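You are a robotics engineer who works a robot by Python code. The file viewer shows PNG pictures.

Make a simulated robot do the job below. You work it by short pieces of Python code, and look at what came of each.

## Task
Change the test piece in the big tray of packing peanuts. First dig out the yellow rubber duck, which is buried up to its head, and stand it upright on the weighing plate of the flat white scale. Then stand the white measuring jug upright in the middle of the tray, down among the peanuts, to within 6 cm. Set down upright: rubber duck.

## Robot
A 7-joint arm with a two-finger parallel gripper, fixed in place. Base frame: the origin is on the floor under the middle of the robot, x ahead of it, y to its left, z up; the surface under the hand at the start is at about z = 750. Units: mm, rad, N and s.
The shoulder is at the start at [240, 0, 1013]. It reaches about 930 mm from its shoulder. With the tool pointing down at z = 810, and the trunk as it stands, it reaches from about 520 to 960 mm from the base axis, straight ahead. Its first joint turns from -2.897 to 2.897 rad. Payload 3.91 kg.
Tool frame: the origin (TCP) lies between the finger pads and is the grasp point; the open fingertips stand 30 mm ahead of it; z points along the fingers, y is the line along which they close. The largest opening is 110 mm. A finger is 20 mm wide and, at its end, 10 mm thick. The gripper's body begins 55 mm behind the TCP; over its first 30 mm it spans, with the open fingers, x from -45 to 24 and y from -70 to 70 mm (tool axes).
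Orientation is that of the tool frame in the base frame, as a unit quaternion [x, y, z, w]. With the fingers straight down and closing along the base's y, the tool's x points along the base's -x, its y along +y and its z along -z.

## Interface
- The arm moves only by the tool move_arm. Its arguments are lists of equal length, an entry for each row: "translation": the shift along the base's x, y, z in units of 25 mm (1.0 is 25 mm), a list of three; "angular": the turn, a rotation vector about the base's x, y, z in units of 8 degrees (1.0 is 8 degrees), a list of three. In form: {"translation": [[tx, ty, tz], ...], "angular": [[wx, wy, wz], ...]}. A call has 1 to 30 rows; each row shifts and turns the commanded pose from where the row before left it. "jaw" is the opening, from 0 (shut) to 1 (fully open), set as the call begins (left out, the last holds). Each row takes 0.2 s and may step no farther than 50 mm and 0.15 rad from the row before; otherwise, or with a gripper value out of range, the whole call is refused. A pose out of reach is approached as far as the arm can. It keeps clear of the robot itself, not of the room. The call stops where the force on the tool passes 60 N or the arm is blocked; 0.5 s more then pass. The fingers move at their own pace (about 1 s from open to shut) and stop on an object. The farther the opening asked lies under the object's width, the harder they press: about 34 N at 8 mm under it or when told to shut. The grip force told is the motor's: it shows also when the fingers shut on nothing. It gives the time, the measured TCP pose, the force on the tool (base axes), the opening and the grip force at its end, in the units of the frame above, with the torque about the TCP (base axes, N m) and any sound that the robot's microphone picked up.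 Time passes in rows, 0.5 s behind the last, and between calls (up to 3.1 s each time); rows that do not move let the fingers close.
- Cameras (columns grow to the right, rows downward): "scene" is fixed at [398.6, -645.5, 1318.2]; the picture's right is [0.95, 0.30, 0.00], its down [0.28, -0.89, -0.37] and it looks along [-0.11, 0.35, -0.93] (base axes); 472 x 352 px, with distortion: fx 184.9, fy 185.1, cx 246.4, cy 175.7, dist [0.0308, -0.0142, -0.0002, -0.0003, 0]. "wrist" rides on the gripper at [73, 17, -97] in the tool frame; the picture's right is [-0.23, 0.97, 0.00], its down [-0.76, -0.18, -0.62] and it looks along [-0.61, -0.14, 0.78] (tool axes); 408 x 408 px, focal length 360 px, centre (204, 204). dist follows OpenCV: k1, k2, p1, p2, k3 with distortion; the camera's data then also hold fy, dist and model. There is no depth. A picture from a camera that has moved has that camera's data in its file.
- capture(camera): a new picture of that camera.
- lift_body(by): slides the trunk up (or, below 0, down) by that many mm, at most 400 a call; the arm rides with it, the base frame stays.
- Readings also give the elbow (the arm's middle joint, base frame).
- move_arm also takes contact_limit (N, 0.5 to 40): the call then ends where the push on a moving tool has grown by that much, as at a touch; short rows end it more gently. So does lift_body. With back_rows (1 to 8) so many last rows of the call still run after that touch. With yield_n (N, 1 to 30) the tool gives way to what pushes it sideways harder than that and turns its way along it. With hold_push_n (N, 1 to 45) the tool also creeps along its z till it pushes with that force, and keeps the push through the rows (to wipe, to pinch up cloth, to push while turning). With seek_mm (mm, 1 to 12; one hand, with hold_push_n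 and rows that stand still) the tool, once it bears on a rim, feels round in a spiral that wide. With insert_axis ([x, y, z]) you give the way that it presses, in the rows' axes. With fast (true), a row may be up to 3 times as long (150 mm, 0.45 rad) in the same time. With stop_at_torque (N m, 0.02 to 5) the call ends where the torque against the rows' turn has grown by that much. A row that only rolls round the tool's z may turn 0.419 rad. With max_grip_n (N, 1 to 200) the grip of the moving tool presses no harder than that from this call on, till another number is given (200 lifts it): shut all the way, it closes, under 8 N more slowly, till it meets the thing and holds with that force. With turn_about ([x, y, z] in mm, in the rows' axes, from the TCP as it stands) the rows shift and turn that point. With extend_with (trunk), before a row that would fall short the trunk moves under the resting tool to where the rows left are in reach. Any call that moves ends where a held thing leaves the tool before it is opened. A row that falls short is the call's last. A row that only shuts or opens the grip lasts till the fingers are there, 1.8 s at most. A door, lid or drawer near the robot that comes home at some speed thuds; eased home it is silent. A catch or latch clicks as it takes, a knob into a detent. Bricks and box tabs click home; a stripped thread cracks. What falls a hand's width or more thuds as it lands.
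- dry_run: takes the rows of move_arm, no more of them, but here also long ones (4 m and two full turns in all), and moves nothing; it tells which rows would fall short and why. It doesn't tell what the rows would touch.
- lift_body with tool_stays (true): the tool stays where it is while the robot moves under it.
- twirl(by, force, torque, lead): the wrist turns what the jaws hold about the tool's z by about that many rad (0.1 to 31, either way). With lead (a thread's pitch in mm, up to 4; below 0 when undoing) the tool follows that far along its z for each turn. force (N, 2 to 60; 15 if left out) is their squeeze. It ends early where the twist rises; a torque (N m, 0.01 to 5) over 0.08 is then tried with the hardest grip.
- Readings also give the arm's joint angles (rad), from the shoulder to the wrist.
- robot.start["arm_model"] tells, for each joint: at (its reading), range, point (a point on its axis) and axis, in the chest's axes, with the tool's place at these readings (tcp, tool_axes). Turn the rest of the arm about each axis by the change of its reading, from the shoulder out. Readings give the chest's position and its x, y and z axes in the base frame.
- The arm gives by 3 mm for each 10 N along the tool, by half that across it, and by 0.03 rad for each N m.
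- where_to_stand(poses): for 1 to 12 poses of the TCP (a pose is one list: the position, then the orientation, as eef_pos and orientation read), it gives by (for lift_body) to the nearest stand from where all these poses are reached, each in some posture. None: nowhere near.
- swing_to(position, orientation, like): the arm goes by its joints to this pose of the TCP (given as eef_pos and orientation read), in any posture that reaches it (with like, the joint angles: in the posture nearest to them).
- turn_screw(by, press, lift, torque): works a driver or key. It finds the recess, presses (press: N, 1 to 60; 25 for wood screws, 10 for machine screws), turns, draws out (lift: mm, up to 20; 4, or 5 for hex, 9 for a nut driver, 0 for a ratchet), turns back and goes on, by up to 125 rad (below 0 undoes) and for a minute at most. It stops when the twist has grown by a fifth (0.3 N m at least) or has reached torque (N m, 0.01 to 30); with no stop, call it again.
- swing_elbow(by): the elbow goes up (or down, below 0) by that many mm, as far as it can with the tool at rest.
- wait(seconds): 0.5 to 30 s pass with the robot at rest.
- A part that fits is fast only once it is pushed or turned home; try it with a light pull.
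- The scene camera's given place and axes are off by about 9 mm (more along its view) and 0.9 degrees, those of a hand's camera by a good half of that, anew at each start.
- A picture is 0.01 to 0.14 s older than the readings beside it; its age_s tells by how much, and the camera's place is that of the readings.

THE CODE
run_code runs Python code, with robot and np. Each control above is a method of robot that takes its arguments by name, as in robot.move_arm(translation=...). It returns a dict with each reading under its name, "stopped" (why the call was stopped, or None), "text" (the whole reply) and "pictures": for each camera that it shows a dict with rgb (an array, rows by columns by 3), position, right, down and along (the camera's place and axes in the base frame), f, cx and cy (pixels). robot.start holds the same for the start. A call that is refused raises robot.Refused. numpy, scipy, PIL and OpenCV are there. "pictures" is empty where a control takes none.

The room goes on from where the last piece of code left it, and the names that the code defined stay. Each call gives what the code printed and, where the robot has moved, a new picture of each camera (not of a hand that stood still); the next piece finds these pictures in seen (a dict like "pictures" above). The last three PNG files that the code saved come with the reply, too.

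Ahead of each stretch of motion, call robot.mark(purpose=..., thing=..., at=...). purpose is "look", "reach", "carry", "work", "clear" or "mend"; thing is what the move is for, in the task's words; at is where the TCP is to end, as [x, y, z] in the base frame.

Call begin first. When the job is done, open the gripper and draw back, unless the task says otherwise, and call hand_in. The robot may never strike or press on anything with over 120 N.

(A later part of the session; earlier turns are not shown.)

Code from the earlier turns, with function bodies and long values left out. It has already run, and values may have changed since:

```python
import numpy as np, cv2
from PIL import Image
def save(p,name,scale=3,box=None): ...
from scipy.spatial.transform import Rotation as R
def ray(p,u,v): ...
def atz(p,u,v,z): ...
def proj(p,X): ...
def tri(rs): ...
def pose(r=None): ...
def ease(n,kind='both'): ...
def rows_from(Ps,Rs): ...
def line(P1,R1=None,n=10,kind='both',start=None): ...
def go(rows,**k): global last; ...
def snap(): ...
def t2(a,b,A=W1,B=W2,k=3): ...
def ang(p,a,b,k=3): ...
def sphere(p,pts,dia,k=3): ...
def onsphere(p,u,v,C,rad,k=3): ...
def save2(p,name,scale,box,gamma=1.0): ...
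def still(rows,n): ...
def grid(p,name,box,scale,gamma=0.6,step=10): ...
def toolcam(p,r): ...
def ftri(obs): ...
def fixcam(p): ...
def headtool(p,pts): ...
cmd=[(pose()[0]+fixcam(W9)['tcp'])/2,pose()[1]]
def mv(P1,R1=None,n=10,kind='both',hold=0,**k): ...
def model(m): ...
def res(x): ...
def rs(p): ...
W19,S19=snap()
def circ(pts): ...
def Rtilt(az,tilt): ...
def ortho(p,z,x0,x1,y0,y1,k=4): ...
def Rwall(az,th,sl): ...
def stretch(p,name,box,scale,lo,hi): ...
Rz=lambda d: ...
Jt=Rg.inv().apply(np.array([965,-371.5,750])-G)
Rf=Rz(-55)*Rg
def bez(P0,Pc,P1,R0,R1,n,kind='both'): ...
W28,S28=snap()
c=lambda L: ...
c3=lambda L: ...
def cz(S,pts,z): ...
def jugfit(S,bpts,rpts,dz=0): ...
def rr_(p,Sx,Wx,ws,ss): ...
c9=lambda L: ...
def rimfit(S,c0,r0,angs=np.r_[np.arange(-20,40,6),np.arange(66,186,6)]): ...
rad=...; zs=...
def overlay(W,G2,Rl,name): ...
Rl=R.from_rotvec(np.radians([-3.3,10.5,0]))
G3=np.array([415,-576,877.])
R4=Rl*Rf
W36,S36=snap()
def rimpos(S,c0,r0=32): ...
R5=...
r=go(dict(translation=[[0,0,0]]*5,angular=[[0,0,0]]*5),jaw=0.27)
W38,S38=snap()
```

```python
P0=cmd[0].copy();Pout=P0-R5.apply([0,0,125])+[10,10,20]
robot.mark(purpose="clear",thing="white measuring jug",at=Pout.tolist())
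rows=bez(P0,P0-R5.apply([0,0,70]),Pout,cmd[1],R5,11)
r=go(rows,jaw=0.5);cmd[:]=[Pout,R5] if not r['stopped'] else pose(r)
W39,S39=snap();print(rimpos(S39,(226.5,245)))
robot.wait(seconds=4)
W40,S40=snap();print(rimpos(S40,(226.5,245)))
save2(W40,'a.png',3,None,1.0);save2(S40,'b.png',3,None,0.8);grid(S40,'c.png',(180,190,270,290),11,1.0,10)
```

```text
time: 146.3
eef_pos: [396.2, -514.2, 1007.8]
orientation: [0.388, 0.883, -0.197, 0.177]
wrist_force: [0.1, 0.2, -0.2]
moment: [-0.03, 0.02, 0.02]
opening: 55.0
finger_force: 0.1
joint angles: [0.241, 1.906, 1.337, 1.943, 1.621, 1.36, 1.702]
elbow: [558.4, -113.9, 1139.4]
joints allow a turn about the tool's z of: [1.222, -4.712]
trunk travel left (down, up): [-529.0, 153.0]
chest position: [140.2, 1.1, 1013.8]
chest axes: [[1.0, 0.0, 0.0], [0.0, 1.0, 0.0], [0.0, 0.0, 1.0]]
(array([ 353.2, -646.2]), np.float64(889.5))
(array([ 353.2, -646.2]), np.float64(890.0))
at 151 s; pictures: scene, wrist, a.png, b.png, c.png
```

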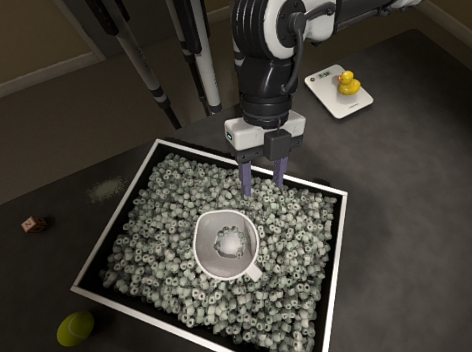

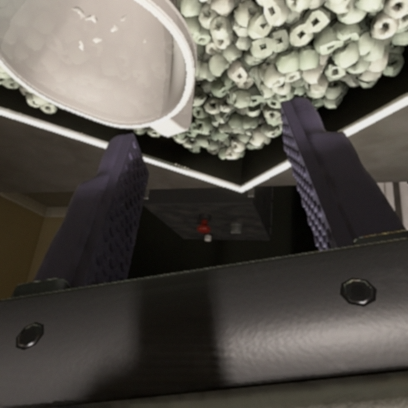

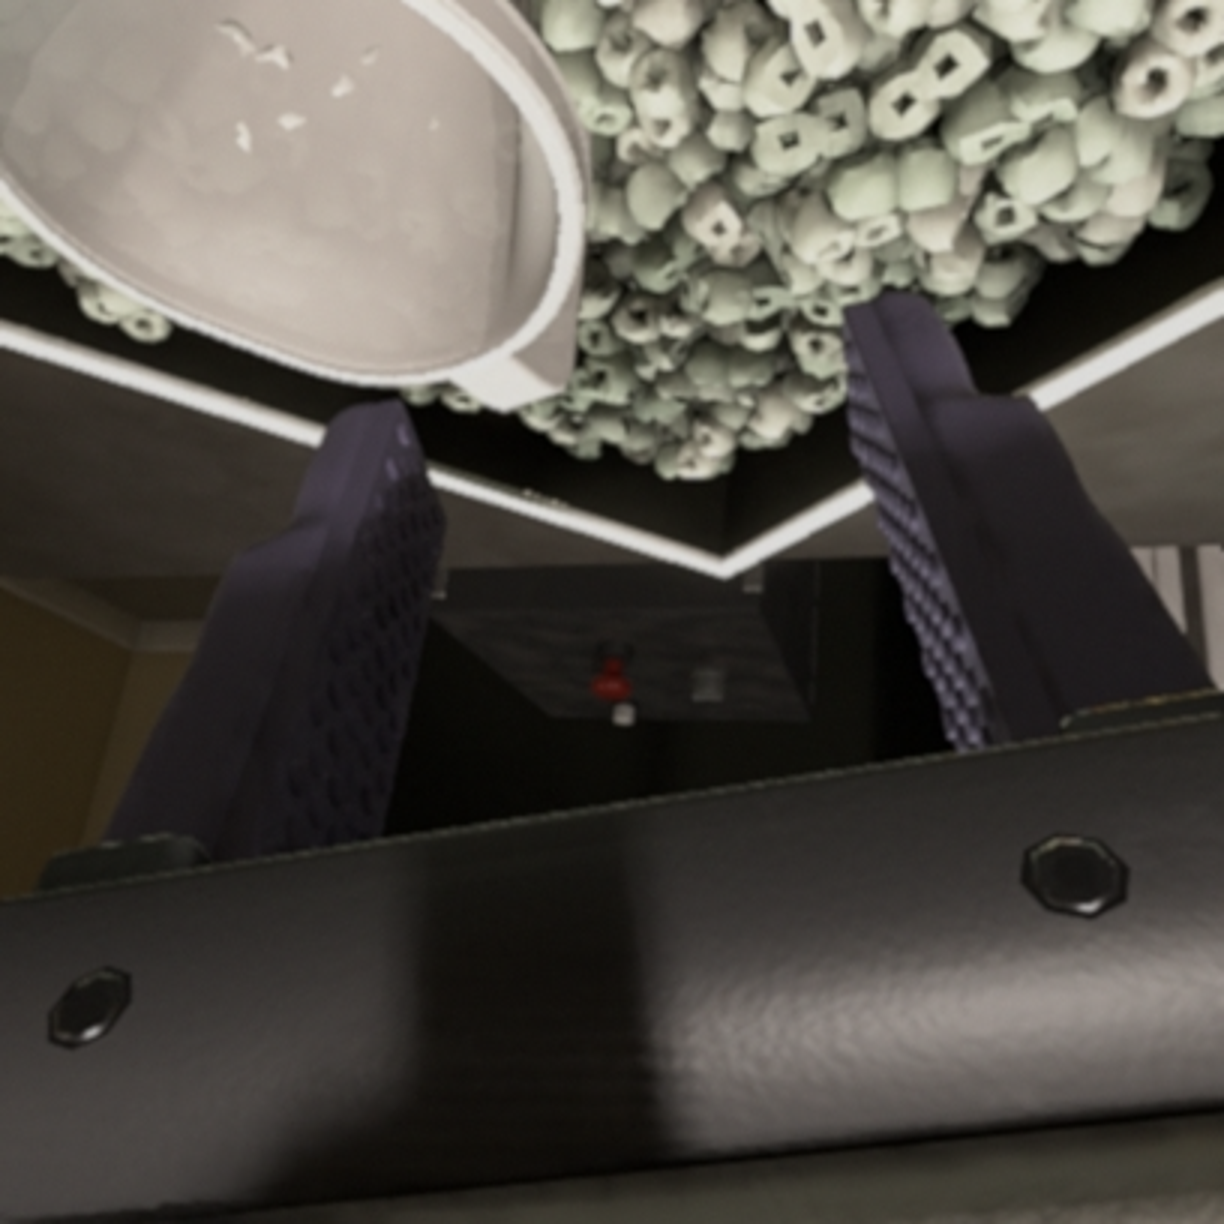

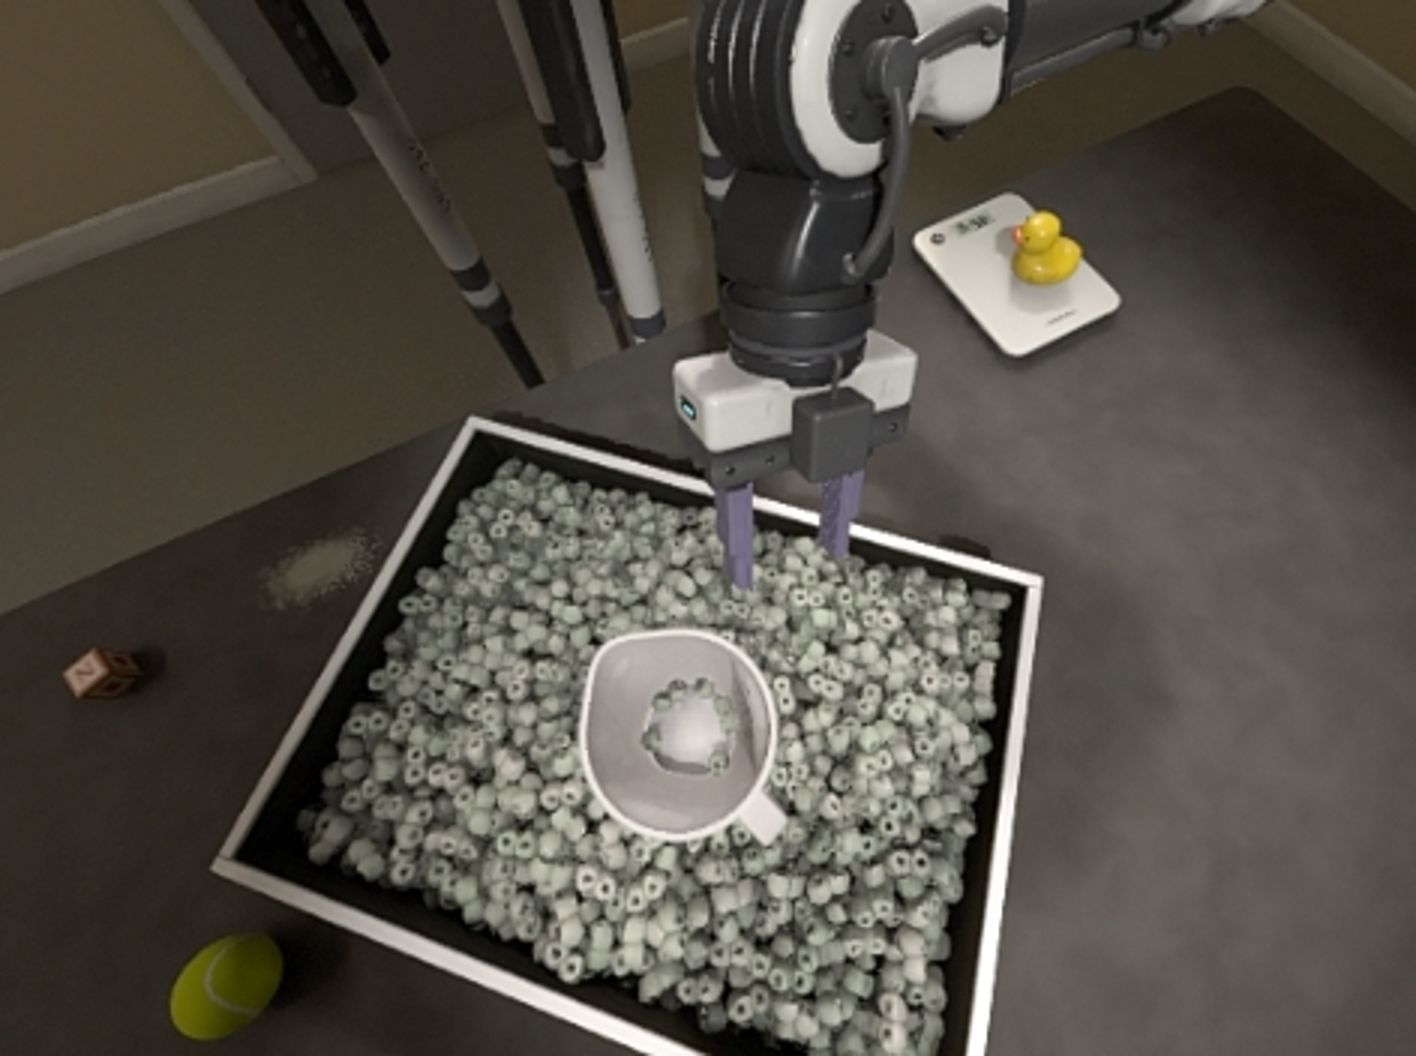

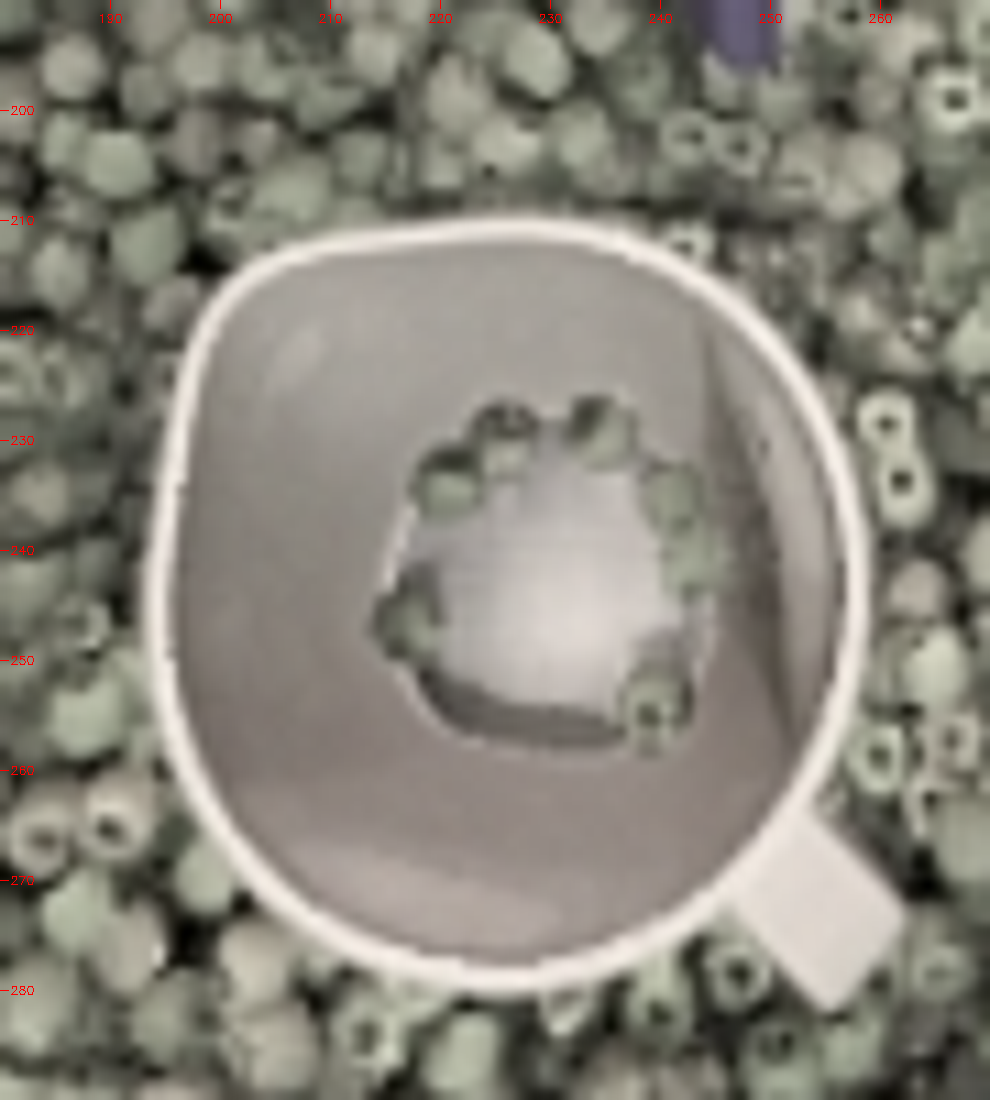

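```python
b=[(180+u/11,190+v/11) for u,v in [(378,590),(412,490),(550,410),(722,610),(700,690),(580,763),(460,738),(410,680)]]
cb=cz(S40,b,765)[0];cr,z=rimpos(S40,(226.5,245))
print('base',cb,'rim',cr,'lean',np.degrees(np.arctan((cr-cb)/124)),'off centre',np.linalg.norm(cb-[333,-637]))
ims=[np.array(Image.fromarray(np.asarray(W['rgb']).astype(np.uint8)).crop((140,140,270,215)).resize((780,450),Image.BICUBIC)) for W in (W28,W40)]
Image.fromarray(np.vstack(ims)).save('a.png')
save({'rgb':np.clip(128+2*(np.asarray(S40['rgb']).astype(float)-S19['rgb']),0,255)},'b.png',3)
```

```text
base [ 351.2 -643.6] rim [ 353.2 -646.2] lean [ 1.  -1.2] off centre 19.323783891883828
at 151 s; pictures: a.png, b.png
```

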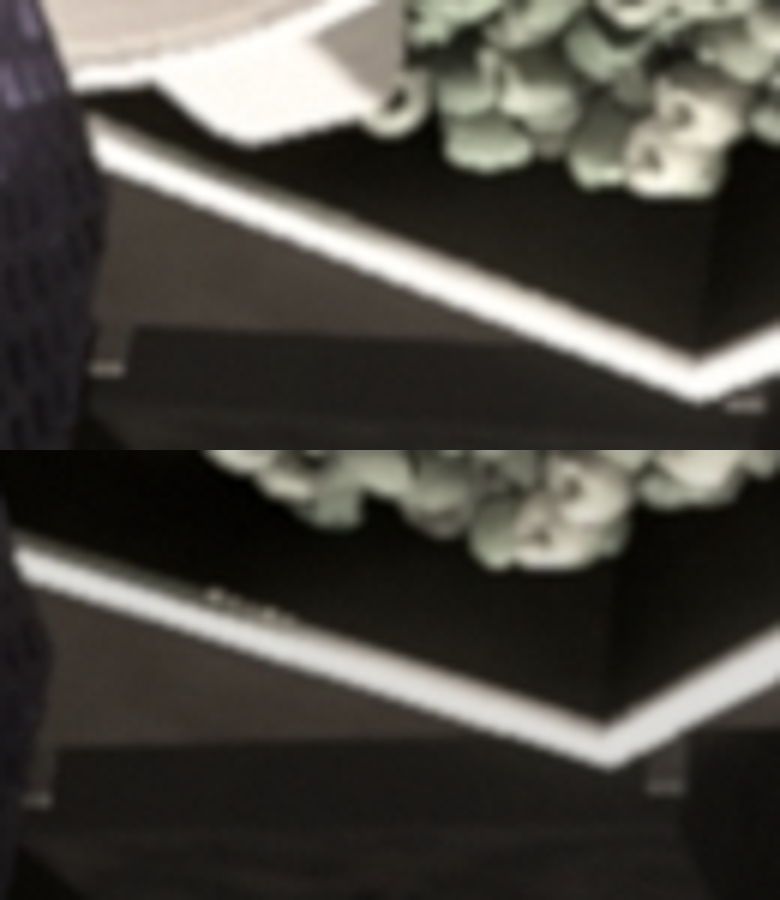

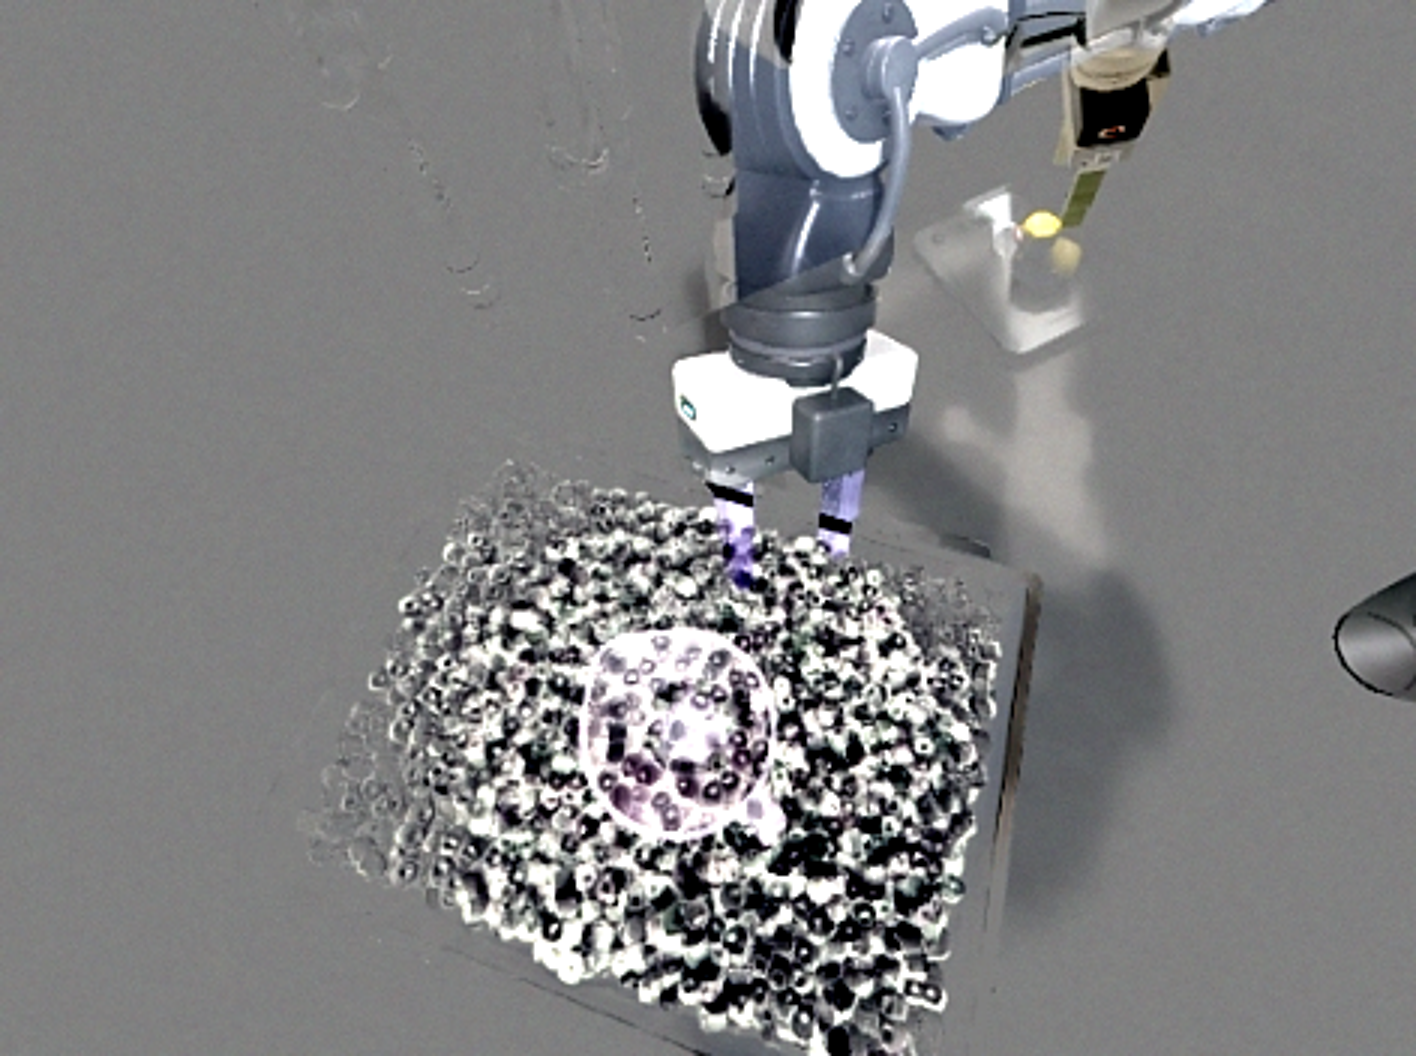

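Request:
hand_in()

```text
Handed in.
```

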